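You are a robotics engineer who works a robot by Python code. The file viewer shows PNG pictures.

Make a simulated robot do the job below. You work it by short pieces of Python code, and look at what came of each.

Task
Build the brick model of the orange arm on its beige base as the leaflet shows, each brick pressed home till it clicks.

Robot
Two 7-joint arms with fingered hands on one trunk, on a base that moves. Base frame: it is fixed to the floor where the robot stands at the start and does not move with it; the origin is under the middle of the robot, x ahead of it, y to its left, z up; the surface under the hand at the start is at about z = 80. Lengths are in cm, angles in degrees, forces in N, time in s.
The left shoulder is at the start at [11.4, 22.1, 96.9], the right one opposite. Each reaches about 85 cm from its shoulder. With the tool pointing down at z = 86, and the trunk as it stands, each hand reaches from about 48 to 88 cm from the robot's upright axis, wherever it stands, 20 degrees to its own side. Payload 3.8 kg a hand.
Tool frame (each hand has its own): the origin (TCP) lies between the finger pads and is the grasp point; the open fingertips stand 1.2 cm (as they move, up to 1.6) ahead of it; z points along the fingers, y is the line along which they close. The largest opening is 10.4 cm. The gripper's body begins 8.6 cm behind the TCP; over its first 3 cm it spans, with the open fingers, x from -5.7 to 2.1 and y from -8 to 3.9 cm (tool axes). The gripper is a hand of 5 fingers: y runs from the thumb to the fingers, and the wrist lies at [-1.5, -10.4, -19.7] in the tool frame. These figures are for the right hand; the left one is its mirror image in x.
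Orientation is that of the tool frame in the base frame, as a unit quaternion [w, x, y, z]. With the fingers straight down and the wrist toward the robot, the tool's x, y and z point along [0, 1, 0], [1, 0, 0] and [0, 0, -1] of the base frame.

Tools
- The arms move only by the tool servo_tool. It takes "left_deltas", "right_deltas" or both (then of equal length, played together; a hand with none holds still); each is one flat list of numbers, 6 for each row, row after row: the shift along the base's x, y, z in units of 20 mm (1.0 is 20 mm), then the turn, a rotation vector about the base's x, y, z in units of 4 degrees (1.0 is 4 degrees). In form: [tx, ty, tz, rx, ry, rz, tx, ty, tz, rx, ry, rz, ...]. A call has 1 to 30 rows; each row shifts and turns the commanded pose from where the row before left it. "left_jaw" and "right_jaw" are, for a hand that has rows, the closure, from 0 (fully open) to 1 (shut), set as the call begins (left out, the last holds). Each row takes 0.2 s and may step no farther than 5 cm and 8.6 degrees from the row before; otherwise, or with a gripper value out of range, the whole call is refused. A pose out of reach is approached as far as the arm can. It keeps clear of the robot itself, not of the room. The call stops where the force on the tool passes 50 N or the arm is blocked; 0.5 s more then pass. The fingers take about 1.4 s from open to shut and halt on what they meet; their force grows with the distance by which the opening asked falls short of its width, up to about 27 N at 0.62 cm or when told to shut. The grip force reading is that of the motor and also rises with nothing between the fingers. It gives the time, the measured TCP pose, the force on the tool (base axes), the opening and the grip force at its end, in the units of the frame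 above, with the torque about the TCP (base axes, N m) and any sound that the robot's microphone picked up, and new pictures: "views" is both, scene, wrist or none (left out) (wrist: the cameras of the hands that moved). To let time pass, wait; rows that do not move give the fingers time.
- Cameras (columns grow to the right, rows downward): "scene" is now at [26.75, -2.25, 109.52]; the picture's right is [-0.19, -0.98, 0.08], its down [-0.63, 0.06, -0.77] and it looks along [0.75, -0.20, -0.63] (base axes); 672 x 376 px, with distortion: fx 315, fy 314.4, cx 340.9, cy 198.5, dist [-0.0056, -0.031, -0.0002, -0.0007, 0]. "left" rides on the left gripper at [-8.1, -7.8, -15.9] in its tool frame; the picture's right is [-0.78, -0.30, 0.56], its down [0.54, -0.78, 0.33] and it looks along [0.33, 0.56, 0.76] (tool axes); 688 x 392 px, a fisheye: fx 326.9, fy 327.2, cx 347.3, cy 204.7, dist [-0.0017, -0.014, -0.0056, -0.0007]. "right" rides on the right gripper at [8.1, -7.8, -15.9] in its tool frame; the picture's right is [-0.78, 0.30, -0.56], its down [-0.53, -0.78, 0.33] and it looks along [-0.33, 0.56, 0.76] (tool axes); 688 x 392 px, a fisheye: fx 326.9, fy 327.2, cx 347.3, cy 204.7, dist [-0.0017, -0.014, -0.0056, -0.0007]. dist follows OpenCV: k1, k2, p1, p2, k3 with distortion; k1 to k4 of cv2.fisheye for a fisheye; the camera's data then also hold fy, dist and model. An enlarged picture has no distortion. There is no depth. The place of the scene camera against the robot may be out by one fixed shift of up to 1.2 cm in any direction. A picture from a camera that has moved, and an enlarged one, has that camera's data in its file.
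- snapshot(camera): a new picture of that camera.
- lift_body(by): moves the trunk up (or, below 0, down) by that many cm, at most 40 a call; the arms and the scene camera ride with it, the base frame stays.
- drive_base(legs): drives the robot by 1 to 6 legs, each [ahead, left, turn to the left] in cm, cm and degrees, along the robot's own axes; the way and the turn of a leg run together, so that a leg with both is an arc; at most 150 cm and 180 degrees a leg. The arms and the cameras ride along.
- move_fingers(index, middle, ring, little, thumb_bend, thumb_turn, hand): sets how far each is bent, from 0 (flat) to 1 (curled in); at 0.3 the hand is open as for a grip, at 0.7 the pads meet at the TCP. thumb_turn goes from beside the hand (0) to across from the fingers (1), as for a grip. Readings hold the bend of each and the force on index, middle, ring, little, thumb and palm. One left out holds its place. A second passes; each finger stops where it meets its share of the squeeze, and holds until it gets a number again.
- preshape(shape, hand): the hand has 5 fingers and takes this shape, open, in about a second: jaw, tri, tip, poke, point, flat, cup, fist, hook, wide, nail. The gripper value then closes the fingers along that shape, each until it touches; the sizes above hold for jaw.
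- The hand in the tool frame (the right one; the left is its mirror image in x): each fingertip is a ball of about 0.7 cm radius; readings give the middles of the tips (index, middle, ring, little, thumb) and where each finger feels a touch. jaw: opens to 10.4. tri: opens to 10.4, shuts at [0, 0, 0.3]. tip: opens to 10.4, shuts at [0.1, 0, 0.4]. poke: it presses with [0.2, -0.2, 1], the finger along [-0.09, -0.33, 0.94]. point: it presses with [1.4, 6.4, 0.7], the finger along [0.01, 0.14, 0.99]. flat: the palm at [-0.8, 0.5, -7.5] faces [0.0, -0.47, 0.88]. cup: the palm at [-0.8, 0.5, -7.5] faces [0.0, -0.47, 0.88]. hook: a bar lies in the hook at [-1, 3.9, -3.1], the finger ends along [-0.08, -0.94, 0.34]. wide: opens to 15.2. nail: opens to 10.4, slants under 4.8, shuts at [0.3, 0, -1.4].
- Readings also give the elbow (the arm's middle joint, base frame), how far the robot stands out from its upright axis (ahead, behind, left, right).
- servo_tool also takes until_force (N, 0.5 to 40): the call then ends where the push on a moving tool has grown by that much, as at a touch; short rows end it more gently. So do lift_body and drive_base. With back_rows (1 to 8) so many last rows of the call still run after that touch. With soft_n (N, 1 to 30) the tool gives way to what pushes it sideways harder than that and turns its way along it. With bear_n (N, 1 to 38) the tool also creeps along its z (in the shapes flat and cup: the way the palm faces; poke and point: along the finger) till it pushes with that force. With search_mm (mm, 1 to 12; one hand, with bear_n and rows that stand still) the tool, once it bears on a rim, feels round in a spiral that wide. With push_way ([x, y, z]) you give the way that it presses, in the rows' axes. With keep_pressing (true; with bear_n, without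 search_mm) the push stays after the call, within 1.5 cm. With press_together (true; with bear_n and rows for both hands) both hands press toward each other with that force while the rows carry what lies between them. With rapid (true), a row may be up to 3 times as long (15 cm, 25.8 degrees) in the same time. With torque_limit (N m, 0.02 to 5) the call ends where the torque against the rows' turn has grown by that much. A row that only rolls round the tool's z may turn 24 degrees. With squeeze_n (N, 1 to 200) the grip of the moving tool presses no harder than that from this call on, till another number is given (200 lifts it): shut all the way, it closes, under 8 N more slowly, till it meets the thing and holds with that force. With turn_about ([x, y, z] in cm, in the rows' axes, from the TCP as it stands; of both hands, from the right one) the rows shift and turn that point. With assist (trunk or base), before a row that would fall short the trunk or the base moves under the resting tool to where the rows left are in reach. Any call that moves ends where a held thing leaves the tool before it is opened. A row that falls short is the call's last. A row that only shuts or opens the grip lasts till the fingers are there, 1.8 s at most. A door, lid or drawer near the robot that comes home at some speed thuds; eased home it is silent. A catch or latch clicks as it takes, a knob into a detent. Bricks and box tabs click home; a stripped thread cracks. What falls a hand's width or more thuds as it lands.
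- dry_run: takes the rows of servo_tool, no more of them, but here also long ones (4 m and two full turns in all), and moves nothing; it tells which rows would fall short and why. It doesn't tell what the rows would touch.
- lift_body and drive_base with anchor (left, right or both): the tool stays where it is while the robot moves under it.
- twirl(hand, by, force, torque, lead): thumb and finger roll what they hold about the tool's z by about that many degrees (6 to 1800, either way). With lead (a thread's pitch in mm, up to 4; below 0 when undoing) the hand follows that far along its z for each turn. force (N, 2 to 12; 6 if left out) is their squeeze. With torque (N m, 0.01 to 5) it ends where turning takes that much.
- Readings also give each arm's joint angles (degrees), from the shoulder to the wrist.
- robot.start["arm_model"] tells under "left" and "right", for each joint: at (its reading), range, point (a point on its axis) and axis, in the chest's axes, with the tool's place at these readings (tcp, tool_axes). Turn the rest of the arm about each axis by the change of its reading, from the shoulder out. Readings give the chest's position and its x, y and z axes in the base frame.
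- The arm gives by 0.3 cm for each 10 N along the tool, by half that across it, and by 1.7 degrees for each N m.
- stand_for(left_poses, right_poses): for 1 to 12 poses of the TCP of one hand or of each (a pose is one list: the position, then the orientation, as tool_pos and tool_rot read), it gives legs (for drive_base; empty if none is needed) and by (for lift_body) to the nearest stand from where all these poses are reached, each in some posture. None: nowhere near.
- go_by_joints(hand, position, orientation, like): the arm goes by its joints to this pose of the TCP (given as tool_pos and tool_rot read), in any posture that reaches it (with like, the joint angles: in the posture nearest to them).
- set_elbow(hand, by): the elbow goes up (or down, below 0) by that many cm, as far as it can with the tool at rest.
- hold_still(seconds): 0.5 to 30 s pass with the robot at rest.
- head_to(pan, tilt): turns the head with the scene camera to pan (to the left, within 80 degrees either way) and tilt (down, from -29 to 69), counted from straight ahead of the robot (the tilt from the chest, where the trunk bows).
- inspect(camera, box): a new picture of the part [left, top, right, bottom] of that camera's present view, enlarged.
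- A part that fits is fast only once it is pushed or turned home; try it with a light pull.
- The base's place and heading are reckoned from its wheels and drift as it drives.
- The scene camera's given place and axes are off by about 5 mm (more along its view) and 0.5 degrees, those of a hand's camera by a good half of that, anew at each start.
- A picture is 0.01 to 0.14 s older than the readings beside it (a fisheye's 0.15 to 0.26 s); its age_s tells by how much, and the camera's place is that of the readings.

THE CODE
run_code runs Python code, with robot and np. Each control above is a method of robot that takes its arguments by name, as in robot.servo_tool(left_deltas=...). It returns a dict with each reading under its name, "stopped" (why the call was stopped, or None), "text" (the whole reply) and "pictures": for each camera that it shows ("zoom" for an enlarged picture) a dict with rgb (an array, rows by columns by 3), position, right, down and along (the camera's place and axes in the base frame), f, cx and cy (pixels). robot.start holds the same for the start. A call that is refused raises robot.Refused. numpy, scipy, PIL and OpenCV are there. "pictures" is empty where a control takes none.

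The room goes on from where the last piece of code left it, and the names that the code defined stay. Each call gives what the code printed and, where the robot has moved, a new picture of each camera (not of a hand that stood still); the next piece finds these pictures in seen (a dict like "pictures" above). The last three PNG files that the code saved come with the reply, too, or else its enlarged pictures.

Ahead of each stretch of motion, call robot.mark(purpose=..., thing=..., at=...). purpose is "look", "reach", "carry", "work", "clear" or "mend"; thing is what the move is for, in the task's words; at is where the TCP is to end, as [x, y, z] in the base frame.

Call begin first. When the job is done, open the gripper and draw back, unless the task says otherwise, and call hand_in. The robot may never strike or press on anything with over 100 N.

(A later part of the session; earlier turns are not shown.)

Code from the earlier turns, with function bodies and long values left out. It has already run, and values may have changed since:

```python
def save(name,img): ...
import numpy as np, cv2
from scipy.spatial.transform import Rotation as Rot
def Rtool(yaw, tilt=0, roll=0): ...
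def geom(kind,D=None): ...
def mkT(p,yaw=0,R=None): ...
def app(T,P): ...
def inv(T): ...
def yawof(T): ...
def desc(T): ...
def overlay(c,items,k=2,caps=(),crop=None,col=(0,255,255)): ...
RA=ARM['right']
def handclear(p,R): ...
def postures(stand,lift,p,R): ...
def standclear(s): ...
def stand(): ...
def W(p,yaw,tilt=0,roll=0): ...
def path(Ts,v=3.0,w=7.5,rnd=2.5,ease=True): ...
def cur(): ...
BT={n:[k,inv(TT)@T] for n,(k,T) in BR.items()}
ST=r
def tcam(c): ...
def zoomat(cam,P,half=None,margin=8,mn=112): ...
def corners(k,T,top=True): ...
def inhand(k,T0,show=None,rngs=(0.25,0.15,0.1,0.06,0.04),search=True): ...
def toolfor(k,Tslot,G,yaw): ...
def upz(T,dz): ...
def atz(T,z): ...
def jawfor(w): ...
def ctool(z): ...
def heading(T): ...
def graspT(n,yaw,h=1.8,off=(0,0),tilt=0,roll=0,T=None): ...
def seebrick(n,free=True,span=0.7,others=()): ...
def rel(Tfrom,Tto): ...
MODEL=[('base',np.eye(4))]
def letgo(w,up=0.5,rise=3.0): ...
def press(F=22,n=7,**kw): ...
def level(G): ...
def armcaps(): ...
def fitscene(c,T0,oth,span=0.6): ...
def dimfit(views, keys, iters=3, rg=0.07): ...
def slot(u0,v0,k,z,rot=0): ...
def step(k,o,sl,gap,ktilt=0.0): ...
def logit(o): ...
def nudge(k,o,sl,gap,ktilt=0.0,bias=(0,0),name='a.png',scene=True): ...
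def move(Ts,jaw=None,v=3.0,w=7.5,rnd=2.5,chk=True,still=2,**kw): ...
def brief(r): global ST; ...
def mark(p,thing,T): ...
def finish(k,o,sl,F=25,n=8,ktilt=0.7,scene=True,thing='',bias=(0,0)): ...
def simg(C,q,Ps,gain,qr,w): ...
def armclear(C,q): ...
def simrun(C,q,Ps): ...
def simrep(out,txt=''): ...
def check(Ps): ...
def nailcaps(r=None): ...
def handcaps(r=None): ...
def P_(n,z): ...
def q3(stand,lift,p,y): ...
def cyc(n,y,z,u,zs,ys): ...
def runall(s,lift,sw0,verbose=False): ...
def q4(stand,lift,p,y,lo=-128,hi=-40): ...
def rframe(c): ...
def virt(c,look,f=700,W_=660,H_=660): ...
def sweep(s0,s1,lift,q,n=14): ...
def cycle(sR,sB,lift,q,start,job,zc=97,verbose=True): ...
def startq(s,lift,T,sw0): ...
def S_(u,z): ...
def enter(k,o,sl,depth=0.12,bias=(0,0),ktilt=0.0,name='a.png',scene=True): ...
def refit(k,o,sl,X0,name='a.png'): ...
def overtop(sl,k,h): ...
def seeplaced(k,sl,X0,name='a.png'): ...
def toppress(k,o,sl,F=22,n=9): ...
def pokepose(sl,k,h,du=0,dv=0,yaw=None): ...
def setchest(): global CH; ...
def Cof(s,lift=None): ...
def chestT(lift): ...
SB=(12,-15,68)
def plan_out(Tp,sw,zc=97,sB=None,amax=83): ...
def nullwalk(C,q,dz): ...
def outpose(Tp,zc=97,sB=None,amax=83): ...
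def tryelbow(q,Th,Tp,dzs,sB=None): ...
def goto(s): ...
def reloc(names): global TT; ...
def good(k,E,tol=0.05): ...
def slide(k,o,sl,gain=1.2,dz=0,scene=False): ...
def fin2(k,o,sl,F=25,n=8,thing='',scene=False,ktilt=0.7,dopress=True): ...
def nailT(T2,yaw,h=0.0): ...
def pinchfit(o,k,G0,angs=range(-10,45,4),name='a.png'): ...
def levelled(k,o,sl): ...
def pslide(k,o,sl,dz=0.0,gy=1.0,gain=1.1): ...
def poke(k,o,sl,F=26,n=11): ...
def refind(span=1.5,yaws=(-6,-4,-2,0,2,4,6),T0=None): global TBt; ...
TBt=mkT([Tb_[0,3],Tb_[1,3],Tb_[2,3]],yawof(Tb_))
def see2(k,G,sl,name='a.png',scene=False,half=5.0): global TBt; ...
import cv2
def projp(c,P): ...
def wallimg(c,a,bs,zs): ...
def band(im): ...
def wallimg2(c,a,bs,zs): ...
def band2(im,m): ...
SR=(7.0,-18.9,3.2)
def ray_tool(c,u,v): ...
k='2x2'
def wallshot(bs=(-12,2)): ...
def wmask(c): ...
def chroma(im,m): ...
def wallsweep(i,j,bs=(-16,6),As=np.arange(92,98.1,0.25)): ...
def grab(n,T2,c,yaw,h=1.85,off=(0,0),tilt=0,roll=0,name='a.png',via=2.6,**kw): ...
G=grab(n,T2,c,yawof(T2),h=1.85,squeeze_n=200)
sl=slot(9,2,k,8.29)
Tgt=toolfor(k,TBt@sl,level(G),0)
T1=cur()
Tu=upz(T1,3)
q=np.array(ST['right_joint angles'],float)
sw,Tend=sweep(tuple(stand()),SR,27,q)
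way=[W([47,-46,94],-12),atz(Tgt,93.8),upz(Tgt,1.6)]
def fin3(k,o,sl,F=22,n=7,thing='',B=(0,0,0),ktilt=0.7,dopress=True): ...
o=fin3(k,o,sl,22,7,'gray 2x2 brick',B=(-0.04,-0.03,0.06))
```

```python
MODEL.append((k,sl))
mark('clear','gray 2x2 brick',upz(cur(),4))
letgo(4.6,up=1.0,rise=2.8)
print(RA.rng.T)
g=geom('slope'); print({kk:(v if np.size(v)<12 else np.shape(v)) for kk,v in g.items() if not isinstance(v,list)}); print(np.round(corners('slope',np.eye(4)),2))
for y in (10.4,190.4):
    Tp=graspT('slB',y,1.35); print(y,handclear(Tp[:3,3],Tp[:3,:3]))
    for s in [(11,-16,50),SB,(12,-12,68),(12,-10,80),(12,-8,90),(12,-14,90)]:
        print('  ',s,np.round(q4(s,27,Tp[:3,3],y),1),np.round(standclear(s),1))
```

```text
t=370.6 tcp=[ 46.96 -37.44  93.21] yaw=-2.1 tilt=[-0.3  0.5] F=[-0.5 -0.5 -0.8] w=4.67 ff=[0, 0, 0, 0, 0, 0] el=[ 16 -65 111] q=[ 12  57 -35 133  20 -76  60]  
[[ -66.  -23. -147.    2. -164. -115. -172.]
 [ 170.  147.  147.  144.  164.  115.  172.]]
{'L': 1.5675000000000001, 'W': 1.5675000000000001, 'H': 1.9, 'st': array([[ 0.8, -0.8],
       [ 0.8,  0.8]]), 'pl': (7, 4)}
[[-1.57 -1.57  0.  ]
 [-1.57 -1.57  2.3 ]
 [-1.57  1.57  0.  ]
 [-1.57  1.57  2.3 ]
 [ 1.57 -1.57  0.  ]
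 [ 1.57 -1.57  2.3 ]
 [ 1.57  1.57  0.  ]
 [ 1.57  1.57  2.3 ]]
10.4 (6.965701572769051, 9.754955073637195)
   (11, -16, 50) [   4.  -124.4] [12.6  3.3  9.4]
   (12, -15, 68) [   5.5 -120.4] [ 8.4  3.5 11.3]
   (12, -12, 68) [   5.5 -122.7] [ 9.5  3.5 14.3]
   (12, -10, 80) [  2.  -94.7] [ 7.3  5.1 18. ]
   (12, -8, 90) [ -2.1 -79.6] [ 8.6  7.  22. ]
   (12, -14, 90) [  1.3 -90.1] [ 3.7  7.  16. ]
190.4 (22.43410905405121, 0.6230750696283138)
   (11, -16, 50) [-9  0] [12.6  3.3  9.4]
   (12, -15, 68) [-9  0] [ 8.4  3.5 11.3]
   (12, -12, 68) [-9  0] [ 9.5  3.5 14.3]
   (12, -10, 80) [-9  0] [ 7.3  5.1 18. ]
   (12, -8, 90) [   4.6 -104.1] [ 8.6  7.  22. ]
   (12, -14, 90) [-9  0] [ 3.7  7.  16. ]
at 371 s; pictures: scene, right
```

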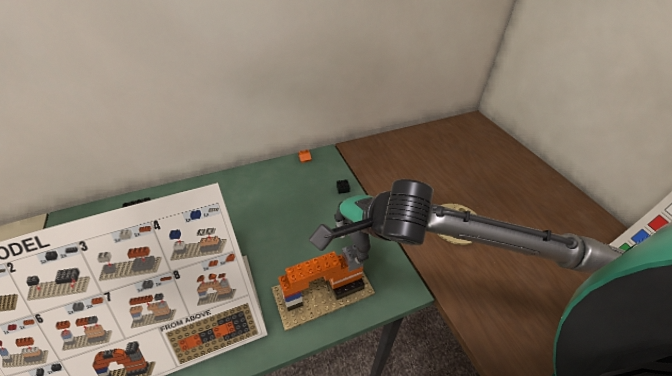

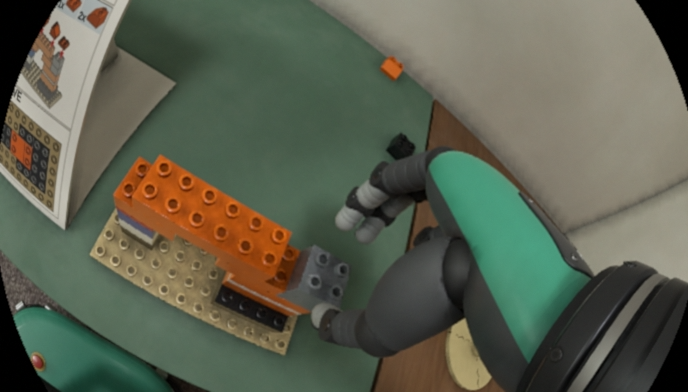

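```python
def RL(yaw,lean,tilt=0): return Rtool(yaw)@Rot.from_euler('y',lean,degrees=True).as_matrix()@Rot.from_euler('x',tilt,degrees=True).as_matrix()
print(np.round(RL(87,13)[:,2],2),np.round(RL(87,-13)[:,2],2),np.round(RL(-93,25)[:,2],2))
def bestpost(s,p,R,top=2):
    o_=postures(s,27,np.asarray(p,float),R)
    if o_ is None: return None
    Q,el,cl,cb,jm=o_; C=Cof(s); res=[]
    for q_,j in zip(Q,jm):
        cl_,zl,cb_,e=armclear(C,q_); res.append((min(cl_,cb_+1,j/3),np.round(q_).astype(int).tolist(),round(cl_,1),round(cb_,1),round(j),np.round(e).astype(int).tolist()))
    res.sort(key=lambda t:-t[0]); return res[:top]
print('place 180')
for s in [(7,-19,3),(7,-19,20),(7,-19,40),(10,-17,55),SB,(5,-25,30),(5,-25,50)]:
    print(s,np.round(standclear(s),1),bestpost(s,[46.8,-32.8,92],RL(181,-13)))
print('pick -93')
for s in [(11,-19.6,13),(11,-19,25),(11,-17,42),(11,-16,55),SB]:
    R=RL(-93.5,22); R=R if R[0,2]>0 else RL(-93.5,-22)
    print(s,np.round(handclear(np.array([89.8,-40.7,81.4]),R),1),bestpost(s,[89.8,-40.7,81.4],R))
print('pick 87')
for s in [(11,-19.6,13),(11,-19,25),(11,-17,42),(12,-20,42),(11,-16,55),SB]:
    R=RL(86.5,13); R=R if R[0,2]>0 else RL(86.5,-13)
    print(s,np.round(handclear(np.array([89.8,-40.7,81.4]),R),1),bestpost(s,[89.8,-40.7,81.4],R))
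```

```text
[-0.22  0.01 -0.97] [ 0.22 -0.01 -0.97] [ 0.42 -0.02 -0.91]
place 180
(7, -19, 3) [10.3 12.3 13.2] [(np.float64(9.583651736146573), [89, 39, -112, 84, -55, 86, 34], 13.1, 9.0, 29, [35, -56, 125]), (np.float64(9.15973197265294), [94, 37, -120, 84, -50, 83, 32], 13.1, 8.8, 27, [36, -55, 127])]
(7, -19, 20) [9.8 9.3 9.3] [(np.float64(10.819513086089353), [87, 67, -110, 101, -60, 83, 40], 13.1, 11.4, 32, [38, -59, 125]), (np.float64(10.694725844478597), [87, 67, -110, 101, 120, -83, -140], 13.1, 11.4, 32, [38, -59, 125])]
(7, -19, 40) [13.2  7.5  6.8] [(np.float64(9.379301222804491), [64, 100, -93, 116, 119, -77, -141], 13.1, 12.4, 28, [40, -58, 128]), (np.float64(9.379301222804491), [93, 101, -118, 116, 115, -81, -139], 13.1, 12.3, 28, [39, -59, 126])]
(10, -17, 55) [12.3  4.5  8.4] [(np.float64(5.63558782901768), [84, -1, 117, 127, -100, -94, 102], 8.5, 5.2, 17, [48, -6, 122]), (np.float64(5.63558782901768), [89, 2, 119, 127, -103, -89, 103], 9.2, 5.6, 17, [49, -6, 124])]
(12, -15, 68) [ 8.4  3.5 11.3] [(np.float64(4.889298800525514), [78, 23, 122, 129, -100, -91, 88], 5.9, 8.2, 15, [55, -4, 119]), (np.float64(4.889298800525514), [83, 26, 122, 129, -103, -86, 89], 7.1, 8.6, 15, [56, -4, 122])]
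(5, -25, 30) [ 8.1 10.1  1.7] [(np.float64(11.281742179862766), [76, 73, -97, 103, -62, 81, 47], 13.1, 11.7, 34, [41, -61, 124]), (np.float64(11.28174217986276), [76, 73, -97, 103, 118, -81, -133], 13.1, 11.7, 34, [41, -61, 124])]
(5, -25, 50) [11.4  9.3  0.4] [(np.float64(9.075931869478362), [24, 106, -62, 117, 131, -64, -145], 13.1, 12.2, 27, [44, -57, 133]), (np.float64(9.075931869478362), [43, 105, -77, 117, 126, -68, -141], 13.1, 12.3, 27, [44, -58, 131])]
pick -93
(11, -19.6, 13) [23.  -1.8] None
(11, -19, 25) [23.  -1.8] None
(11, -17, 42) [23.  -1.8] [(np.float64(4.189152474279388), [39, 37, -2, 31, -13, -71, 125], 11.5, 8.7, 13, [51, -34, 110]), (np.float64(4.189152474279388), [39, 35, 4, 31, -18, -70, 124], 11.1, 8.6, 13, [51, -34, 110])]
(11, -16, 55) [23.  -1.8] [(np.float64(10.594257183688244), [8, 45, 20, 50, -3, -76, 125], 12.6, 9.8, 32, [50, -36, 108]), (np.float64(10.594257183688244), [6, 61, -11, 50, 26, -73, 139], 14.9, 11.0, 32, [53, -39, 113])]
(12, -15, 68) [23.  -1.8] [(11.335754479449907, [-30, 49, 37, 60, 17, -74, 134], 13.7, 10.3, 36, [52, -37, 111]), (11.097524786905304, [-27, 46, 40, 60, 12, -74, 131], 13.3, 10.1, 39, [51, -37, 110])]
pick 87
(11, -19.6, 13) [34.5 -1.2] None
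(11, -19, 25) [34.5 -1.2] None
(11, -17, 42) [34.5 -1.2] None
(12, -20, 42) [34.5 -1.2] None
(11, -16, 55) [34.5 -1.2] None
(12, -15, 68) [34.5 -1.2] None
at 371 s; pictures: none, as the robot has not moved
```

```python
print(np.round(chestT(27),3)); print(np.round(CH,3)); print(np.round(chestT(15),3))
def CofL(s,lift): return mkT([s[0],s[1],0],s[2])@chestT(lift)
q=np.array(ST['right_joint angles'],float); C=Cof(stand())
Rp=RL(86.5,-14); TpA=mkT([89.9,-40.7,81.45],R=Rp)
Tpl=mkT([46.8,-32.6,92.1],R=RL(181,-14))
for s in [(11.5,-21,25),(11.5,-21,32),(11.5,-20,40)]:
  for dl in (12,16):
    Th=mkT([80,-43,85+dl],R=RL(86.5,-8))
    To=Cof(stand())@inv(Cof(s))@Th
    out=simrun(C,q,path([cur(),upz(cur(),1),To])); print(s,dl,np.round(standclear(s),1),np.round(To[:3,3])); simrep(out,'  out ')
    q1=out[-1][0]; pp,RR,_,_=RA.fk(q1); T1=CofL(s,27-dl)@mkT(pp,R=RR)
    out=simrun(CofL(s,27-dl),q1,path([T1,upz(TpA,3.5),TpA])); simrep(out,'  pick')
    out=simrun(CofL(s,27-dl),out[-1][0],path([TpA,mkT([84,-41,85],R=Rp)])); q2=out[-1][0]; pp,RR,_,_=RA.fk(q2); T2_=Cof(s)@mkT(pp,R=RR)
    out=simrun(Cof(s),q2,path([T2_,mkT([62,-38,97],R=RL(140,-14)),upz(Tpl,3),Tpl])); simrep(out,'  place')
```

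```text
[[  1.     0.     0.03  -2.01]
 [ -0.     1.     0.     0.08]
 [ -0.03  -0.     1.   127.33]
 [  0.     0.     0.     1.  ]]
[[  1.     0.     0.03  -2.01]
 [ -0.     1.     0.     0.08]
 [ -0.03  -0.     1.   127.33]
 [  0.     0.     0.     1.  ]]
[[  1.     0.     0.03  -2.01]
 [ -0.     1.     0.     0.08]
 [ -0.03  -0.     1.   127.33]
 [  0.     0.     0.     1.  ]]
(11.5, -21, 25) 12 [6.2 4.1 6.5] [ 61. -66.  97.]
  out  err 0.02 arm-leaflet 24.6 lowest 105 body 10.5 joint margin 11 (j4) dq 17 end q=[ 47  57 -30  53  95 -78 -84] el=[ 24 -64 117]
  pick err 9.55 arm-leaflet 22.1 lowest 98 body 8.2 joint margin 6 (j4) dq 23 end q=[  61   31  -24    8   81  -67 -115] el=[ 50 -43 116]
  place err 19.25 arm-leaflet 11.6 lowest 91 body 5.3 joint margin 0 (j4) dq 91 end q=[  62   13 -140    2  164 -115 -172] el=[ 46 -34 111]
(11.5, -21, 25) 16 [6.2 4.1 6.5] [ 61. -66. 101.]
  out  err 0.02 arm-leaflet 24.6 lowest 105 body 10.5 joint margin 11 (j4) dq 17 end q=[ 50  58 -28  56  94 -82 -80] el=[ 24 -65 118]
  pick err 8.82 arm-leaflet 25.4 lowest 99 body 8.6 joint margin 24 (j4) dq 15 end q=[  47   36  -21   32   79  -68 -104] el=[ 47 -47 112]
  place err 19.25 arm-leaflet 11.6 lowest 91 body 5.3 joint margin 0 (j4) dq 94 end q=[  62   13 -140    2  164 -115 -172] el=[ 46 -34 111]
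(11.5, -21, 32) 12 [7.7 3.4 5.5] [ 55. -72.  97.]
  out  err 0.02 arm-leaflet 24.6 lowest 105 body 10.5 joint margin 11 (j4) dq 21 end q=[ 30  70 -22  62 106 -73 -83] el=[ 18 -68 119]
  pick err 7.98 arm-leaflet 21.0 lowest 98 body 9.1 joint margin 5 (j4) dq 24 end q=[  58   38  -17    7   80  -69 -117] el=[ 52 -42 116]
  place err 20.99 arm-leaflet 11.0 lowest 89 body 6.1 joint margin 0 (j4) dq 91 end q=[  58   20 -136    2  164 -115 -172] el=[ 48 -34 110]
(11.5, -21, 32) 16 [7.7 3.4 5.5] [ 55. -72. 101.]
  out  err 0.02 arm-leaflet 24.6 lowest 105 body 10.5 joint margin 11 (j4) dq 21 end q=[ 32  72 -20  64 106 -76 -79] el=[ 18 -68 120]
  pick err 7.31 arm-leaflet 23.5 lowest 98 body 9.3 joint margin 25 (j4) dq 15 end q=[  45   41  -11   27   78  -71 -108] el=[ 49 -46 113]
  place err 0.02 arm-leaflet 13.2 lowest 100 body 9.7 joint margin 12 (j6) dq 11 end q=[ -17   60    5  120   96 -101 -126] el=[ 37 -61 113]
(11.5, -20, 40) 12 [9.5 3.  5.8] [ 47. -79.  97.]
  out  err 0.01 arm-leaflet 24.6 lowest 105 body 10.5 joint margin 10 (j4) dq 13 end q=[-42 125 -31  67  35  58  48] el=[ 23 -65 137]
  pick err 16.93 arm-leaflet 31.1 lowest 106 body 11.0 joint margin 0 (j1) dq 25 end q=[-66 111  12  53  24  28  37] el=[ 53 -49 129]
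  place err 0.01 arm-leaflet 13.2 lowest 104 body 10.3 joint margin 0 (j1) dq 13 end q=[-26 131 -28 125 -19  45   9] el=[ 50 -46 142]
(11.5, -20, 40) 16 [9.5 3.  5.8] [ 47. -79. 101.]
  out  err 0.02 arm-leaflet 24.6 lowest 105 body 10.0 joint margin 9 (j2) dq 13 end q=[-37 130 -38  70  37  61  49] el=[ 23 -64 139]
  pick err 10.99 arm-leaflet 30.4 lowest 104 body 10.7 joint margin 0 (j1) dq 29 end q=[-66 117  -1  58  44  30  29] el=[ 54 -47 129]
  place err 0.00 arm-leaflet 13.2 lowest 104 body 9.2 joint margin 0 (j1) dq 8 end q=[-35 143 -28 125   1  43  -8] el=[ 51 -40 144]
at 371 s; pictures: none, as the robot has not moved
```

```python
def CofL(s,lift): return mkT([s[0],s[1],lift-27],s[2])@CH
for s in [(11.5,-21,20),(11.5,-21,26),(11.5,-21,32)]:
  for dl in (12,16):
    Th=mkT([80,-43,85+dl],R=RL(86.5,-8))
    To=Cof(stand())@inv(Cof(s))@Th
    out=simrun(C,q,path([cur(),upz(cur(),1),To])); print(s,dl,np.round(standclear(s),1),np.round(To[:3,3])); simrep(out,'  out ')
    q1=out[-1][0]; pp,RR,_,_=RA.fk(q1); T1=CofL(s,27-dl)@mkT(pp,R=RR)
    out=simrun(CofL(s,27-dl),q1,path([T1,upz(TpA,3.5),TpA])); simrep(out,'  pick')
    out=simrun(CofL(s,27-dl),out[-1][0],path([TpA,mkT([84,-41,85],R=Rp)])); q2=out[-1][0]; pp,RR,_,_=RA.fk(q2); T2_=Cof(s)@mkT(pp,R=RR)
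    out=simrun(Cof(s),q2,path([T2_,mkT([62,-38,97],R=RL(140,-14)),upz(Tpl,3),Tpl])); simrep(out,'  place')
```

```text
(11.5, -21, 20) 12 [5.4 4.8 7.3] [ 65. -61.  97.]
  out  err 0.02 arm-leaflet 24.6 lowest 105 body 9.9 joint margin 11 (j4) dq 18 end q=[ 57  48 -35  45  91 -80 -86] el=[ 29 -61 117]
  pick err 5.64 arm-leaflet 21.8 lowest 97 body 8.1 joint margin 8 (j4) dq 21 end q=[  73   29  -35   10   82  -72 -107] el=[ 49 -45 109]
  place err 17.88 arm-leaflet 11.6 lowest 93 body 4.7 joint margin 0 (j4) dq 80 end q=[  64    8 -142    2  164 -115 -172] el=[ 45 -35 111]
(11.5, -21, 20) 16 [5.4 4.8 7.3] [ 65. -61. 101.]
  out  err 0.01 arm-leaflet 24.6 lowest 105 body 10.0 joint margin 11 (j4) dq 17 end q=[ 59  49 -33  49  90 -84 -83] el=[ 29 -61 118]
  pick err 5.60 arm-leaflet 21.0 lowest 97 body 8.0 joint margin 3 (j4) dq 32 end q=[  80   28  -26    5   68  -77 -107] el=[ 50 -44 108]
  place err 17.88 arm-leaflet 11.6 lowest 93 body 4.7 joint margin 0 (j4) dq 77 end q=[  64    8 -142    2  164 -115 -172] el=[ 45 -35 111]
(11.5, -21, 26) 12 [6.4 4.  6.3] [ 60. -67.  97.]
  out  err 0.02 arm-leaflet 24.6 lowest 105 body 10.5 joint margin 11 (j4) dq 18 end q=[ 45  59 -28  55  96 -78 -83] el=[ 23 -65 117]
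  pick err 8.80 arm-leaflet 23.4 lowest 97 body 9.2 joint margin 16 (j4) dq 17 end q=[  61   39  -17   27   71  -78 -100] el=[ 50 -47 106]
  place err 0.01 arm-leaflet 13.2 lowest 104 body 9.7 joint margin 3 (j6) dq 7 end q=[   0   52   -8  116   90 -110 -125] el=[ 35 -60 109]
(11.5, -21, 26) 16 [6.4 4.  6.3] [ 60. -67. 101.]
  out  err 0.02 arm-leaflet 24.6 lowest 105 body 10.5 joint margin 11 (j4) dq 18 end q=[ 48  60 -27  58  95 -82 -80] el=[ 23 -65 118]
  pick err 3.55 arm-leaflet 20.2 lowest 97 body 8.8 joint margin 0 (j4) dq 32 end q=[  80   35  -20    2   64  -77 -109] el=[ 52 -44 109]
  place err 19.51 arm-leaflet 11.5 lowest 91 body 5.4 joint margin 0 (j4) dq 103 end q=[  61   14 -139    2  164 -115 -172] el=[ 46 -34 111]
(11.5, -21, 32) 12 [7.7 3.4 5.5] [ 55. -72.  97.]
  out  err 0.02 arm-leaflet 24.6 lowest 105 body 10.5 joint margin 11 (j4) dq 21 end q=[ 30  70 -22  62 106 -73 -83] el=[ 18 -68 119]
  pick err 2.45 arm-leaflet 22.8 lowest 97 body 9.9 joint margin 22 (j4) dq 18 end q=[  56   46  -12   27   73  -78 -101] el=[ 51 -46 106]
  place err 0.00 arm-leaflet 13.2 lowest 105 body 10.4 joint margin 6 (j6) dq 7 end q=[ -16   54    7  120   92 -107 -126] el=[ 35 -60 110]
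(11.5, -21, 32) 16 [7.7 3.4 5.5] [ 55. -72. 101.]
  out  err 0.02 arm-leaflet 24.6 lowest 105 body 10.5 joint margin 11 (j4) dq 21 end q=[ 32  72 -20  64 106 -76 -79] el=[ 18 -68 120]
  pick err 1.49 arm-leaflet 19.9 lowest 96 body 9.7 joint margin 3 (j4) dq 26 end q=[  74   44  -22    8   73  -78 -107] el=[ 53 -44 107]
  place err 21.02 arm-leaflet 11.0 lowest 89 body 6.1 joint margin 0 (j4) dq 63 end q=[  58   20 -136    2  164 -115 -172] el=[ 48 -34 110]
at 371 s; pictures: none, as the robot has not moved
```

```python
def slopeT(T2,yaw,lean,xb=0.28,hc=1.25):
    R=RL(yaw,lean); return mkT(app(T2,[xb,0,hc])-R@[0.03,0,0.35],R=R)
TA=BT['slA'][1]; TpA=slopeT(TA,yawof(TA)-90,23); print(np.round(TpA[:3,3],2),np.round(TpA[:3,2],2),handclear(TpA[:3,3],TpA[:3,:3]))
GA=inv(TpA)@TA; slR=slot(6,2,'slope',10.2,180); slL=slot(2,2,'slope',10.2,0); print(desc(slR),desc(slL))
Tpl=TBt@slR@inv(GA); print(np.round(Tpl[:3,3],2),np.round(Tpl[:3,:3],2))
for s in [(11,-17,46),(11,-16.5,50),(11,-16,55)]:
  for Th in [mkT([80,-30,93],R=RL(-45,10)),mkT([80,-34,93],R=RL(-60,15))]:
    To=Cof(stand())@inv(Cof(s))@Th
    out=simrun(C,q,path([cur(),upz(cur(),1),To])); print(s,np.round(standclear(s),1),np.round(To[:3,3]),round(heading(To)),np.round(sweep(tuple(stand()),s,27,out[-1][0])[0])); simrep(out,'  out ')
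    out=simrun(Cof(s),out[-1][0],path([Th,upz(TpA,3.5),TpA])); simrep(out,'  pick')
    out=simrun(Cof(s),out[-1][0],path([TpA,upz(TpA,3),Th])); q2=out[-1][0]
    for s2 in [(2,-16,0),(4,-14,0)]:
        sw,Te=sweep(s,s2,27,q2); out=simrun(Cof(s2),q2,path([Te,mkT([47,-45,95.5],R=RL(-10,23)),upz(Tpl,3),Tpl])); simrep(out,'  place %s %s'%(s2,np.round(Te[:3,3])))
```

```text
[ 89.75 -40.65  81.53] [ 0.39 -0.02 -0.92] (22.583293760667985, -1.262250710996983)
p=[1.600 0.000 10.810] yaw=180.00 pitch=0.00 roll=0.00 p=[-4.800 0.000 10.810] yaw=0.00 pitch=0.00 roll=0.00
[ 46.87 -32.64  92.37] [[-0.01  1.   -0.01]
 [ 0.92  0.01  0.39]
 [ 0.39 -0.   -0.92]]
(11, -17, 46) [12.2  3.3  8.5] [ 47. -76.  93.] -89 [10. 10.  9.]
  out  err 0.01 arm-leaflet 24.6 lowest 105 body 10.5 joint margin 10 (j4) dq 13 end q=[-15  94 -11 101  46 -68 125] el=[ 14 -70 128]
  pick err 0.01 arm-leaflet 10.1 lowest 94 body 9.9 joint margin 33 (j6) dq 11 end q=[ 28  50 -21  42  13 -74 135] el=[ 52 -38 111]
  place (2, -16, 0) [ 41. -75.  93.] err 0.02 arm-leaflet 25.8 lowest 105 body 10.7 joint margin 0 (j1) dq 11 end q=[-66 124  32 118  20 -23 119] el=[ 21 -61 132]
  place (4, -14, 0) [ 43. -73.  93.] err 0.02 arm-leaflet 25.8 lowest 105 body 11.3 joint margin 0 (j1) dq 12 end q=[-66 116  32 121  23 -23 109] el=[ 20 -62 130]
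(11, -17, 46) [12.2  3.3  8.5] [ 45. -79.  93.] -104 [11. 11. 10.]
  out  err 0.02 arm-leaflet 24.6 lowest 105 body 10.5 joint margin 9 (j4) dq 16 end q=[-10 100 -23 102  50 -67 142] el=[ 14 -70 130]
  pick err 0.02 arm-leaflet 11.1 lowest 94 body 10.0 joint margin 30 (j7) dq 14 end q=[ 29  51 -23  42  14 -73 135] el=[ 52 -38 111]
  place (2, -16, 0) [ 38. -77.  93.] err 0.02 arm-leaflet 25.8 lowest 105 body 10.7 joint margin 0 (j1) dq 13 end q=[-66 124  32 118  20 -23 119] el=[ 21 -61 132]
  place (4, -14, 0) [ 40. -75.  93.] err 0.02 arm-leaflet 25.8 lowest 105 body 11.3 joint margin 0 (j1) dq 10 end q=[-66 116  32 121  23 -23 109] el=[ 20 -62 130]
(11, -16.5, 50) [12.3  3.3  8.9] [ 43. -79.  93.] -93 [10. 10.  9.]
  out  err 0.02 arm-leaflet 24.6 lowest 105 body 10.5 joint margin 9 (j4) dq 15 end q=[ -8 108 -31 104  53 -56 135] el=[ 14 -69 134]
  pick err 0.01 arm-leaflet 10.1 lowest 94 body 10.6 joint margin 32 (j7) dq 10 end q=[ 19  58 -23  47  23 -73 139] el=[ 52 -39 112]
  place (2, -16, 0) [ 36. -78.  93.] err 0.00 arm-leaflet 25.8 lowest 105 body 10.6 joint margin 1 (j1) dq 7 end q=[-65 125  30 118  18 -22 122] el=[ 21 -61 132]
  place (4, -14, 0) [ 38. -76.  93.] err 0.01 arm-leaflet 25.8 lowest 105 body 10.9 joint margin 6 (j1) dq 7 end q=[-60 121  24 121  14 -21 122] el=[ 21 -61 132]
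(11, -16.5, 50) [12.3  3.3  8.9] [ 40. -82.  93.] -108 [11. 11. 10.]
  out  err 0.01 arm-leaflet 24.6 lowest 105 body 10.5 joint margin 7 (j4) dq 18 end q=[ -4 109 -38 104  55 -58 149] el=[ 14 -69 135]
  pick err 0.02 arm-leaflet 11.1 lowest 94 body 10.7 joint margin 22 (j7) dq 12 end q=[ 20  59 -25  47  25 -73 140] el=[ 53 -39 113]
  place (2, -16, 0) [ 33. -80.  93.] err 0.00 arm-leaflet 25.8 lowest 105 body 10.2 joint margin 5 (j1) dq 7 end q=[-61 129  25 118  11 -21 133] el=[ 22 -60 134]
  place (4, -14, 0) [ 35. -78.  93.] err 0.00 arm-leaflet 25.8 lowest 105 body 10.6 joint margin 9 (j1) dq 6 end q=[-57 125  20 121   6 -21 134] el=[ 22 -59 134]
(11, -16, 55) [12.   3.5  9.4] [ 37. -83.  93.] -98 [10. 10.  9.]
  out  err 0.01 arm-leaflet 24.6 lowest 105 body 10.5 joint margin 7 (j4) dq 16 end q=[ -4 116 -46 107  55 -47 143] el=[ 13 -68 138]
  pick err 0.01 arm-leaflet 10.1 lowest 94 body 11.5 joint margin 20 (j7) dq 9 end q=[  9  69 -30  52  39 -69 147] el=[ 54 -39 116]
  place (2, -16, 0) [ 30. -81.  93.] err 0.00 arm-leaflet 25.8 lowest 105 body 10.5 joint margin 2 (j1) dq 8 end q=[-64 126  29 118  16 -22 124] el=[ 22 -61 132]
  place (4, -14, 0) [ 32. -79.  93.] err 0.01 arm-leaflet 25.8 lowest 105 body 10.8 joint margin 7 (j1) dq 8 end q=[-59 122  23 121  12 -21 125] el=[ 22 -60 133]
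(11, -16, 55) [12.   3.5  9.4] [ 34. -85.  93.] -113 [11. 11. 10.]
  out  err 0.01 arm-leaflet 24.6 lowest 105 body 10.5 joint margin 5 (j4) dq 17 end q=[ -2 117 -50 106  56 -49 156] el=[ 13 -68 138]
  pick err 0.02 arm-leaflet 11.1 lowest 94 body 11.5 joint margin 15 (j7) dq 11 end q=[ 10  69 -31  52  39 -69 147] el=[ 54 -39 116]
  place (2, -16, 0) [ 27. -83.  93.] err 0.00 arm-leaflet 25.8 lowest 105 body 10.1 joint margin 6 (j1) dq 7 end q=[-60 131  24 118   8 -21 136] el=[ 23 -59 134]
  place (4, -14, 0) [ 29. -81.  93.] err 0.00 arm-leaflet 25.8 lowest 105 body 10.5 joint margin 8 (j7) dq 7 end q=[-56 127  18 121   3 -20 138] el=[ 23 -59 134]
at 371 s; pictures: none, as the robot has not moved
```

```python
SA=(11,-17,46); n='slA'; k='slope'; mark('reach','orange slope',TpA)
Th=mkT([80,-30,93],R=RL(-45,10)); To=Cof(stand())@inv(Cof(SA))@Th
move([upz(cur(),1),To],jaw=jawfor(4.8),still=0)
sw=sweep(tuple(stand()),SA,27,np.array(ST['right_joint angles'],float))[0]; print(sw); assert sw.min()>4
goto(SA)
Tq=upz(TpA,4.0); Tq[0,3]-=2.4
move([Tq],still=3)
T2,c=seebrick(n,span=1.2)
```

```text
rows 16 hand-leaflet 17.2 hand-wall 37.4 | ok | err 0.01 arm-leaflet 24.6 lowest 105 body 10.5 joint margin 9 (j4) dq 13 end q=[-15  98 -14 102  49 -66 127] el=[ 15 -70 129]
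t=374.4 tcp=[ 47.43 -76.29  92.9 ] yaw=-88.9 tilt=[-0.2  9.8] F=[-0.3 -0.6 -0.2] w=4.81 ff=[0, 0, 0, 0, 0, 0] el=[ 14 -70 129] q=[-10  96 -17 102  47 -67 126]  
[10.23 10.56  9.09]
t=377.3 tcp=[ 80.03 -29.32  92.97] yaw=-44.0 tilt=[-0.   9.7] F=[ 0.8 -0.2 -0.2] w=4.81 ff=[0, 0, 0, 0, 0, 0] el=[ 51 -48 129] q=[-10  96 -17 102  47 -67 126]  
stand [ 10.63 -17.42  46.99] [12.1  3.7  8. ]
rows 9 hand-leaflet 10.1 hand-wall 1.1 | ok | err 0.01 arm-leaflet 9.8 lowest 98 body 11.0 joint margin 31 (j7) dq 7 end q=[ 14  61 -18  64  23 -83 141] el=[ 51 -44 113]
t=379.7 tcp=[ 87.28 -40.62  85.4 ] yaw=-92.8 tilt=[-0. 23.] F=[-0.4 -0.5  0.2] w=4.81 ff=[0, 0, 0, 0, 0, 0] el=[ 51 -44 113] q=[ 13  61 -18  64  23 -83 141]  
slA seen: score 0.56 p=[89.598 -40.819 80.093] yaw=-2.96 pitch=0.00 roll=0.00 inl 0.73 n 259 | from map [-0.04 -0.17  0.12] -0.2 | in tool [0.1  0.14 5.89]
at 380 s; pictures: scene, right, left, 816_zoom.png
```

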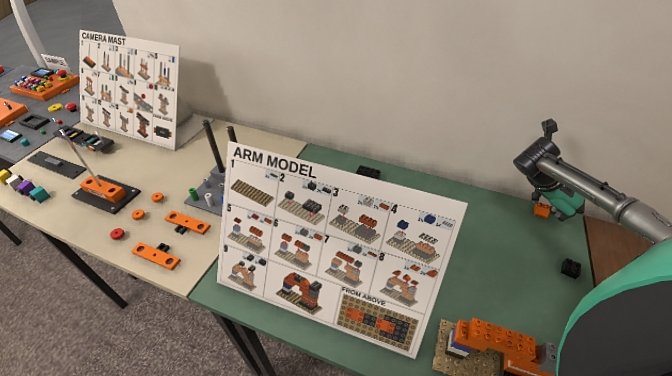

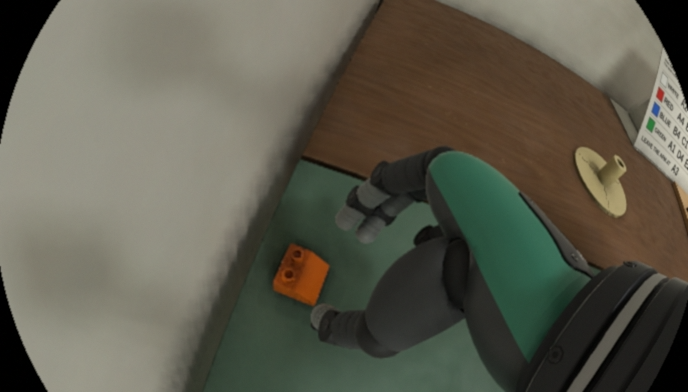

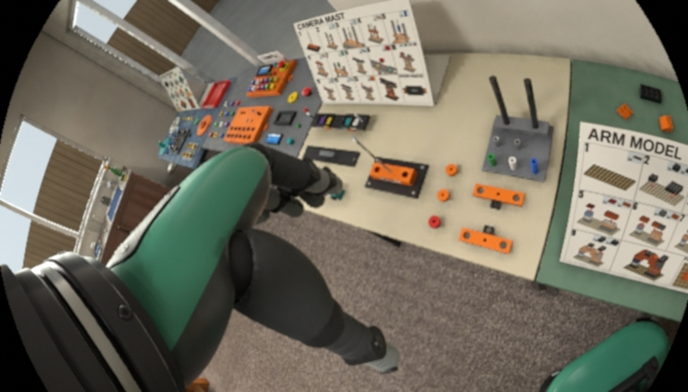

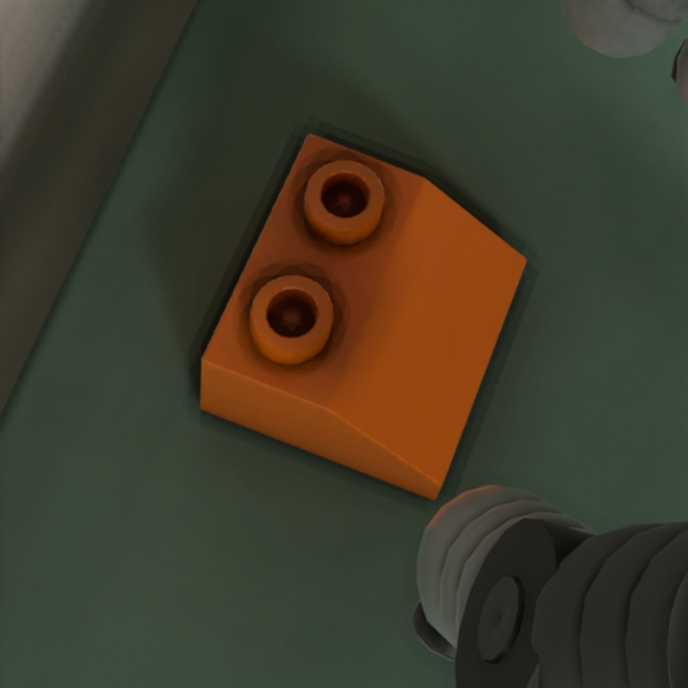

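```python
save('a.png',overlay(c,[(k,T2)],k=1))
Tc=cur(); pc=app(Tc,[8.1,-7.8,-15.9]); print('cam centre',pc)
z=zoomat('scene',np.array([pc+[dx,dy,dz] for dx in (-6,6) for dy in (-6,6) for dz in (-8,5)]),margin=2); cs=tcam(z); im=z['rgb'].copy()
for P,col in [(pc,(255,0,0))]+[(pc+[dx,0,0],(0,255,255)) for dx in (1,2,3,4)]:
    u,v=projp(cs,np.array(P)); cv2.circle(im,(int(u),int(v)),3,col,-1)
save('b.png',im)
for u,v in [(200,0),(100,210),(0,412)]:
    d=np.array(c['along'])+np.array(c['right'])*(u-c['cx'])/c['f']+np.array(c['down'])*(v-c['cy'])/c['f']; p=np.array(c['position']); print('edge',np.round(p+d*(T2[2,3]-p[2])/d[2],2))
```

```text
cam centre [ 88.91 -32.88 103.2 ]
edge [ 93.37 -44.68  80.09]
edge [ 93.39 -41.35  80.09]
edge [ 93.45 -38.56  80.09]
at 380 s; pictures: a.png, b.png
```

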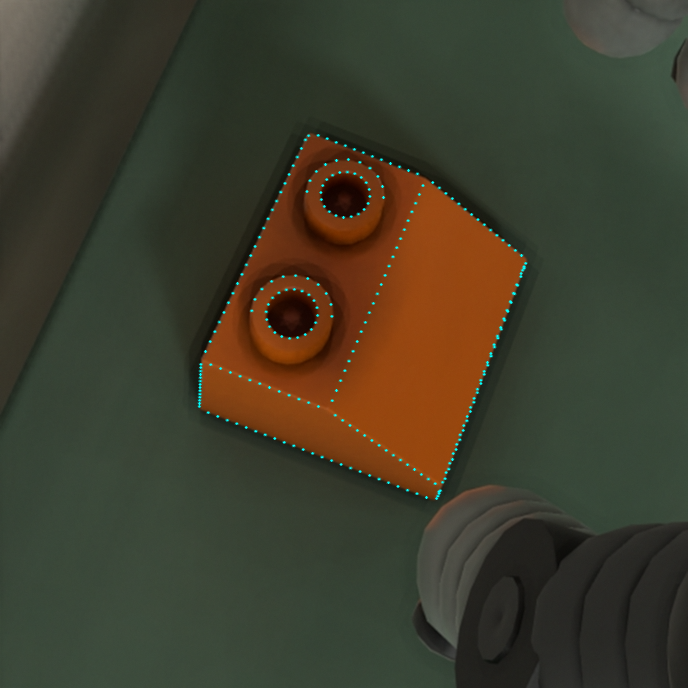

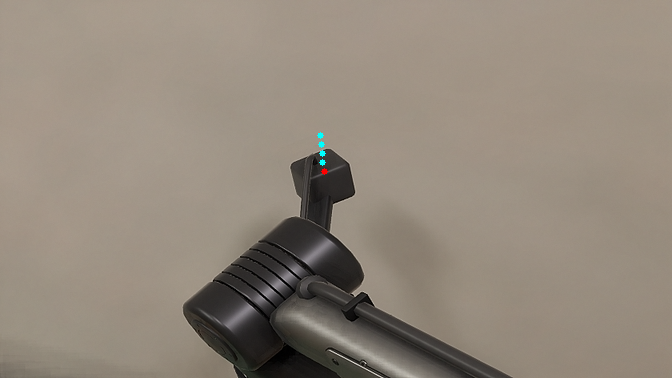

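```python
def grabT(n,T2,c,Tp,name='a.png',**kw):
    Tn=ctool(c['raw']); print('target in tool',desc(inv(Tp)@T2))
    pre=Tp@mkT([0,0,-2.4])
    r=move([rel(Tn,pre),rel(Tn,Tp)],v=1.4,rnd=0.8,chk=False,still=2)
    k=BT[n][0]; z0=zoomat('right',corners(k,T2),margin=12)
    Th,info,c2=inhand(k,ctool(z0)@inv(Tp)@T2); G=inv(ctool(c2['raw']))@Th; print('before closing inl',info['inl'],desc(G))
    if max(r['right_finger forces'])>2 or np.abs((G[:3,3]-(inv(Tp)@T2)[:3,3])).max()>0.3: print('CHECK'); return None
    r=brief(robot.servo_tool(right_deltas=[0]*6,right_jaw=1.0,views='none',**kw))
    if r['right_finger forces'][4]<15: r=brief(robot.servo_tool(right_deltas=[0]*12,views='none'))
    z0=zoomat('right',corners(k,T2),margin=12)
    Th,info,c2=inhand(k,ctool(z0)@G); G=inv(ctool(c2['raw']))@Th
    print('held inl',info['inl'],'| in tool',desc(G),r.get('right_touch'))
    print('contacts on brick',[np.round(app(inv(G),t),2) for t in r['right_touch'] if t is not None])
    if name: save(name,overlay(c2,[(k,Th)],k=1,caps=c2['caps']))
    return G
T2[2,3]-=0.04
Tp=slopeT(T2,yawof(T2)-90,23,xb=0.28,hc=1.27)
G=grabT(n,T2,c,Tp,squeeze_n=200)
```

```text
target in tool p=[-0.724 0.000 1.410] yaw=0.00 pitch=-23.00 roll=180.00
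t=381.2 tcp=[ 89.79 -40.91  81.73] yaw=-92.8 tilt=[ 0.2 22.8] F=[-0.3 -0.3  0.3] w=4.81 ff=[0, 0, 0, 0, 0, 0] el=[ 52 -39 111] q=[ 26  53 -22  44  17 -74 136]  
before closing inl 0.8 p=[-0.698 -0.020 1.385] yaw=0.28 pitch=-22.99 roll=179.62
t=382.9 tcp=[ 89.79 -40.94  81.75] yaw=-92.8 tilt=[ 0.3 22.8] F=[-0.3 -0.1 -0.6] w=2.35 ff=[13, 13, 0, 0, 26, 0] el=[ 52 -39 111] q=[ 26  53 -22  44  17 -74 136]  
held inl 0.74 | in tool p=[-0.714 -0.262 1.319] yaw=1.12 pitch=-24.07 roll=-179.10 [[0.93, 1.51, 0.43], [-0.89, 1.4, 0.38], None, None, [-0.03, -1.73, 0.31]]
contacts on brick [array([ 1.17, -1.72,  1.52]), array([-0.51, -1.65,  0.82]), array([0.19, 1.5 , 1.17])]
at 383 s; pictures: scene, right, a.png
```

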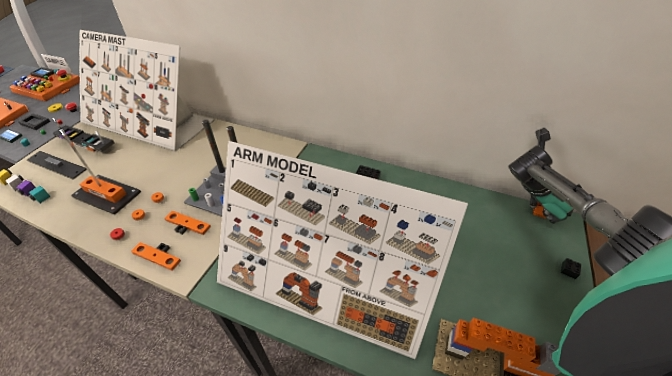

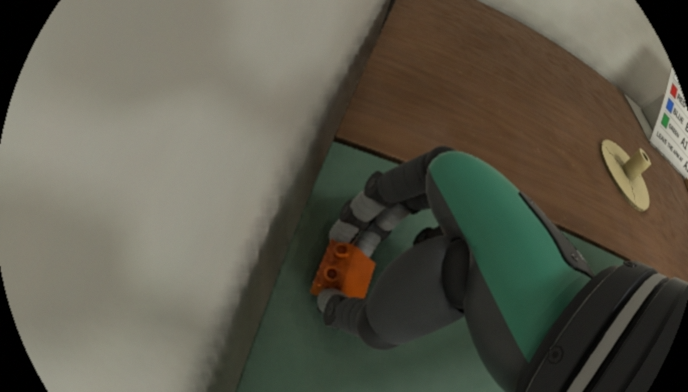

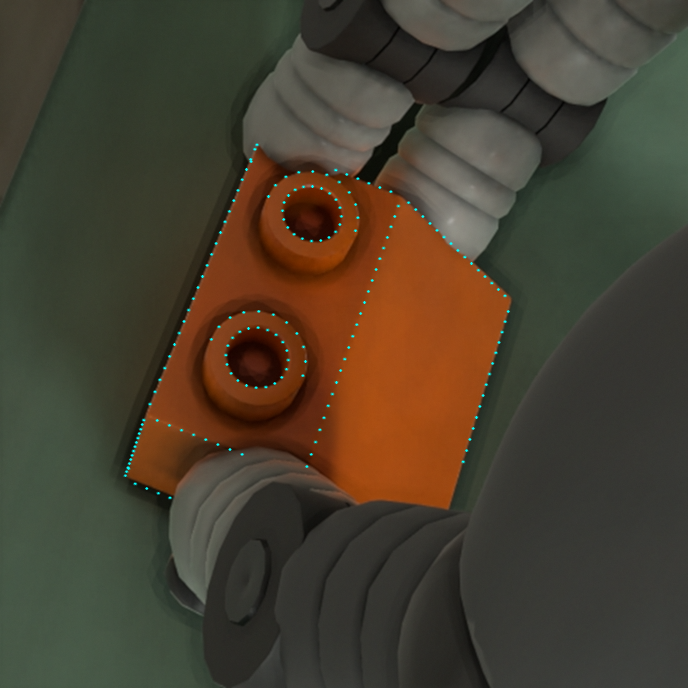

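```python
sl=slR; Tpl=TBt@sl@inv(G); print(np.round(Tpl[:3,3],2),heading(Tpl))
q=np.array(ST['right_joint angles'],float); s=tuple(stand()); T1=cur(); Tu=upz(T1,3); Tu[0,3]-=1.5
for Th in [mkT([82,-30,91],R=RL(-30,20)),mkT([82,-26,91],R=RL(0,20)),mkT([80,-22,92],R=RL(20,20))]:
    out=simrun(Cof(s),q,path([T1,Tu,Th])); simrep(out,'retreat'); q2=out[-1][0]
    for s2 in [(2,-16,0),(3,-13,-5),(0,-14,0),(3,-10,0)]:
        sw,Te=sweep(s,s2,27,q2); out=simrun(Cof(s2),q2,path([Te,mkT([50,-45,95.5],R=RL(-5,23)),upz(Tpl,3),Tpl])); simrep(out,'  place %s %s %s'%(s2,np.round(Te[:3,3]),np.round(sw)))
```

```text
[ 47.09 -32.63  92.31] 1.8213799106657684
retreat err 0.02 arm-leaflet 12.8 lowest 95 body 10.1 joint margin 26 (j7) dq 14 end q=[-22 109 -25  99  34 -34 145] el=[ 52 -46 134]
  place (2, -16, 0) [ 41. -77.  91.] [13. 13.  7.] err 0.00 arm-leaflet 26.0 lowest 104 body 10.5 joint margin 2 (j1) dq 6 end q=[-64 126  28 117   9 -20 130] el=[ 22 -61 132]
  place (3, -13, -5) [ 37. -77.  91.] [13. 13.  7.] err 0.00 arm-leaflet 26.0 lowest 104 body 10.3 joint margin 1 (j1) dq 6 end q=[-65 128  29 114  11 -15 126] el=[ 19 -59 132]
  place (0, -14, 0) [ 39. -75.  91.] [13. 13.  7.] err 0.01 arm-leaflet 26.0 lowest 104 body 10.5 joint margin 2 (j1) dq 7 end q=[-64 126  28 113  12 -16 127] el=[ 20 -59 132]
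  place (3, -10, 0) [ 42. -71.  91.] [13. 13.  7.] err 0.01 arm-leaflet 26.0 lowest 104 body 11.1 joint margin 10 (j1) dq 8 end q=[-56 118  18 117   6 -13 126] el=[ 19 -57 133]
retreat err 0.01 arm-leaflet 14.4 lowest 95 body 10.1 joint margin 35 (j7) dq 11 end q=[-24 108 -24  92  25 -10 130] el=[ 53 -46 133]
  place (2, -16, 0) [ 44. -74.  91.] [16. 14.  6.] err 0.00 arm-leaflet 26.0 lowest 104 body 10.6 joint margin 1 (j1) dq 6 end q=[-65 125  30 117  11 -21 127] el=[ 21 -61 132]
  place (3, -13, -5) [ 40. -75.  91.] [16. 14.  6.] err 0.01 arm-leaflet 26.0 lowest 104 body 10.4 joint margin 0 (j1) dq 6 end q=[-66 127  31 114  13 -16 123] el=[ 19 -59 132]
  place (0, -14, 0) [ 42. -72.  91.] [16. 14.  6.] err 0.01 arm-leaflet 26.0 lowest 104 body 10.5 joint margin 1 (j1) dq 6 end q=[-65 125  29 113  14 -16 125] el=[ 19 -59 132]
  place (3, -10, 0) [ 45. -68.  91.] [16. 14.  6.] err 0.01 arm-leaflet 26.0 lowest 104 body 11.2 joint margin 9 (j1) dq 7 end q=[-57 117  20 117  11 -13 121] el=[ 18 -58 132]
retreat err 0.02 arm-leaflet 13.9 lowest 95 body 10.1 joint margin 34 (j7) dq 10 end q=[-29 110 -19  90  16   5 126] el=[ 53 -45 134]
  place (2, -16, 0) [ 46. -70.  92.] [17. 12.  7.] err 0.00 arm-leaflet 26.0 lowest 105 body 10.5 joint margin 2 (j1) dq 6 end q=[-64 126  28 117   9 -20 130] el=[ 22 -61 132]
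  place (3, -13, -5) [ 42. -70.  92.] [17. 12.  7.] err 0.00 arm-leaflet 26.0 lowest 105 body 10.3 joint margin 1 (j1) dq 6 end q=[-65 128  29 114  10 -15 127] el=[ 20 -59 132]
  place (0, -14, 0) [ 44. -68.  92.] [17. 12.  7.] err 0.00 arm-leaflet 26.0 lowest 105 body 10.4 joint margin 2 (j1) dq 6 end q=[-64 126  27 113  11 -15 128] el=[ 20 -59 132]
  place (3, -10, 0) [ 47. -64.  92.] [17. 12.  7.] err 0.01 arm-leaflet 26.0 lowest 105 body 11.1 joint margin 10 (j1) dq 7 end q=[-56 117  19 117   8 -13 124] el=[ 18 -58 132]
at 383 s; pictures: none, as the robot has not moved
```

```python
for s2 in [(2,-16,0),(3,-10,0)]: print(s2,bestpost(s2,Tpl[:3,3],Tpl[:3,:3],top=3))
for dz in (0,-2,-4):
  for Th in [mkT([87,-32,88],R=RL(-70,23)),mkT([86,-26,88],R=RL(-45,20)),mkT([85,-22,89],R=RL(-10,20))]:
    q0=simrun(Cof(s),q,path([T1,Tu]))[-1][0]; q0=nullwalk(Cof(s),q0,dz) if dz else q0
    out=simrun(Cof(s),q0,path([Tu,Th])); simrep(out,'retreat %d'%dz); q2=out[-1][0]
    for s2 in [(3,-12,0)]:
        sw,Te=sweep(s,s2,27,q2); out=simrun(Cof(s2),q2,path([Te,mkT([58,-45,94],R=RL(0,23)),upz(Tpl,3),Tpl])); simrep(out,'  place %s %s %s'%(s2,np.round(Te[:3,3]),np.round(sw)))
```

```text
(2, -16, 0) [(np.float64(8.887195098042119), [79, 69, -107, 117, 37, -29, 84], 26.1, 11.5, 27, [16, -64, 123]), (np.float64(8.887195098042119), [63, 70, -90, 117, 40, -32, 76], 26.1, 11.5, 27, [15, -64, 121]), (np.float64(8.887195098042119), [48, 69, -73, 117, 42, -35, 69], 26.1, 11.4, 27, [14, -64, 119])]
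(3, -10, 0) [(np.float64(9.13198559344786), [88, 77, -117, 117, 47, -21, 71], 26.1, 11.9, 27, [14, -60, 125]), (np.float64(9.13198559344786), [62, 79, -90, 117, 51, -25, 63], 26.1, 12.0, 27, [12, -60, 123]), (np.float64(9.13198559344786), [37, 77, -62, 117, 53, -29, 56], 26.1, 11.9, 27, [11, -60, 121])]
retreat 0 err 0.00 arm-leaflet 13.4 lowest 98 body 10.7 joint margin 34 (j7) dq 6 end q=[ 11  65 -19  78  23 -78 132] el=[ 50 -45 114]
  place (3, -12, 0) [ 44. -78.  88.] [13. 14.  4.] err 0.01 arm-leaflet 26.0 lowest 101 body 10.9 joint margin 24 (j4) dq 13 end q=[ 15  69 -36 118  50 -38  51] el=[ 10 -61 116]
retreat 0 err 0.01 arm-leaflet 11.5 lowest 98 body 10.7 joint margin 34 (j7) dq 5 end q=[  8  68 -21  84  26 -65 117] el=[ 50 -46 116]
  place (3, -12, 0) [ 48. -73.  88.] [11. 12.  4.] err 0.01 arm-leaflet 26.0 lowest 101 body 10.9 joint margin 24 (j4) dq 12 end q=[ 15  69 -36 118  50 -38  51] el=[ 10 -61 116]
retreat 0 err 0.01 arm-leaflet 13.1 lowest 98 body 10.7 joint margin 34 (j7) dq 8 end q=[  3  78 -22  85  42 -37  87] el=[ 51 -48 120]
  place (3, -12, 0) [ 50. -70.  89.] [14. 14.  3.] err 0.00 arm-leaflet 26.0 lowest 102 body 10.8 joint margin 24 (j4) dq 10 end q=[ 13  68 -34 118  50 -39  50] el=[ 10 -60 115]
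retreat -2 err 0.00 arm-leaflet 12.7 lowest 98 body 10.2 joint margin 33 (j6) dq 6 end q=[  7  56  -7  78  14 -80 125] el=[ 49 -44 111]
  place (3, -12, 0) [ 44. -78.  88.] [13. 14.  4.] err 0.00 arm-leaflet 26.0 lowest 101 body 10.7 joint margin 24 (j4) dq 12 end q=[  9  65 -29 118  50 -40  47] el=[  9 -60 114]
retreat -2 err 0.00 arm-leaflet 11.5 lowest 98 body 10.2 joint margin 33 (j6) dq 5 end q=[  4  60  -9  84  20 -68 109] el=[ 49 -46 112]
  place (3, -12, 0) [ 48. -73.  88.] [11. 12.  4.] err 0.00 arm-leaflet 26.0 lowest 101 body 10.7 joint margin 24 (j4) dq 11 end q=[  8  65 -28 118  50 -41  47] el=[  9 -60 114]
retreat -2 err 0.01 arm-leaflet 13.1 lowest 98 body 10.2 joint margin 33 (j6) dq 7 end q=[ -4  71  -9  85  40 -41  80] el=[ 49 -48 117]
  place (3, -12, 0) [ 50. -70.  89.] [14. 14.  3.] err 0.00 arm-leaflet 26.0 lowest 102 body 10.6 joint margin 24 (j4) dq 9 end q=[  8  64 -27 118  50 -42  46] el=[  9 -60 114]
retreat -4 err 0.00 arm-leaflet 11.9 lowest 98 body 9.6 joint margin 32 (j6) dq 6 end q=[  7  47   4  78   4 -82 117] el=[ 47 -43 108]
  place (3, -12, 0) [ 44. -78.  88.] [12. 14.  4.] err 0.00 arm-leaflet 26.0 lowest 101 body 9.8 joint margin 24 (j4) dq 11 end q=[  4  60 -22 118  50 -45  42] el=[  8 -59 112]
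retreat -4 err 0.00 arm-leaflet 11.0 lowest 98 body 9.6 joint margin 33 (j6) dq 5 end q=[  3  50   2  84  12 -71 100] el=[ 47 -44 109]
  place (3, -12, 0) [ 48. -73.  88.] [11. 12.  4.] err 0.00 arm-leaflet 26.0 lowest 101 body 10.1 joint margin 24 (j4) dq 10 end q=[  3  59 -20 118  50 -46  41] el=[  8 -58 111]
retreat -4 err 0.00 arm-leaflet 13.1 lowest 98 body 9.6 joint margin 33 (j6) dq 7 end q=[ -6  61   2  85  37 -47  70] el=[ 47 -48 113]
  place (3, -12, 0) [ 50. -70.  89.] [14. 14.  3.] err 0.00 arm-leaflet 26.0 lowest 102 body 10.3 joint margin 24 (j4) dq 8 end q=[  3  59 -20 118  50 -46  41] el=[  8 -58 111]
at 383 s; pictures: none, as the robot has not moved
```

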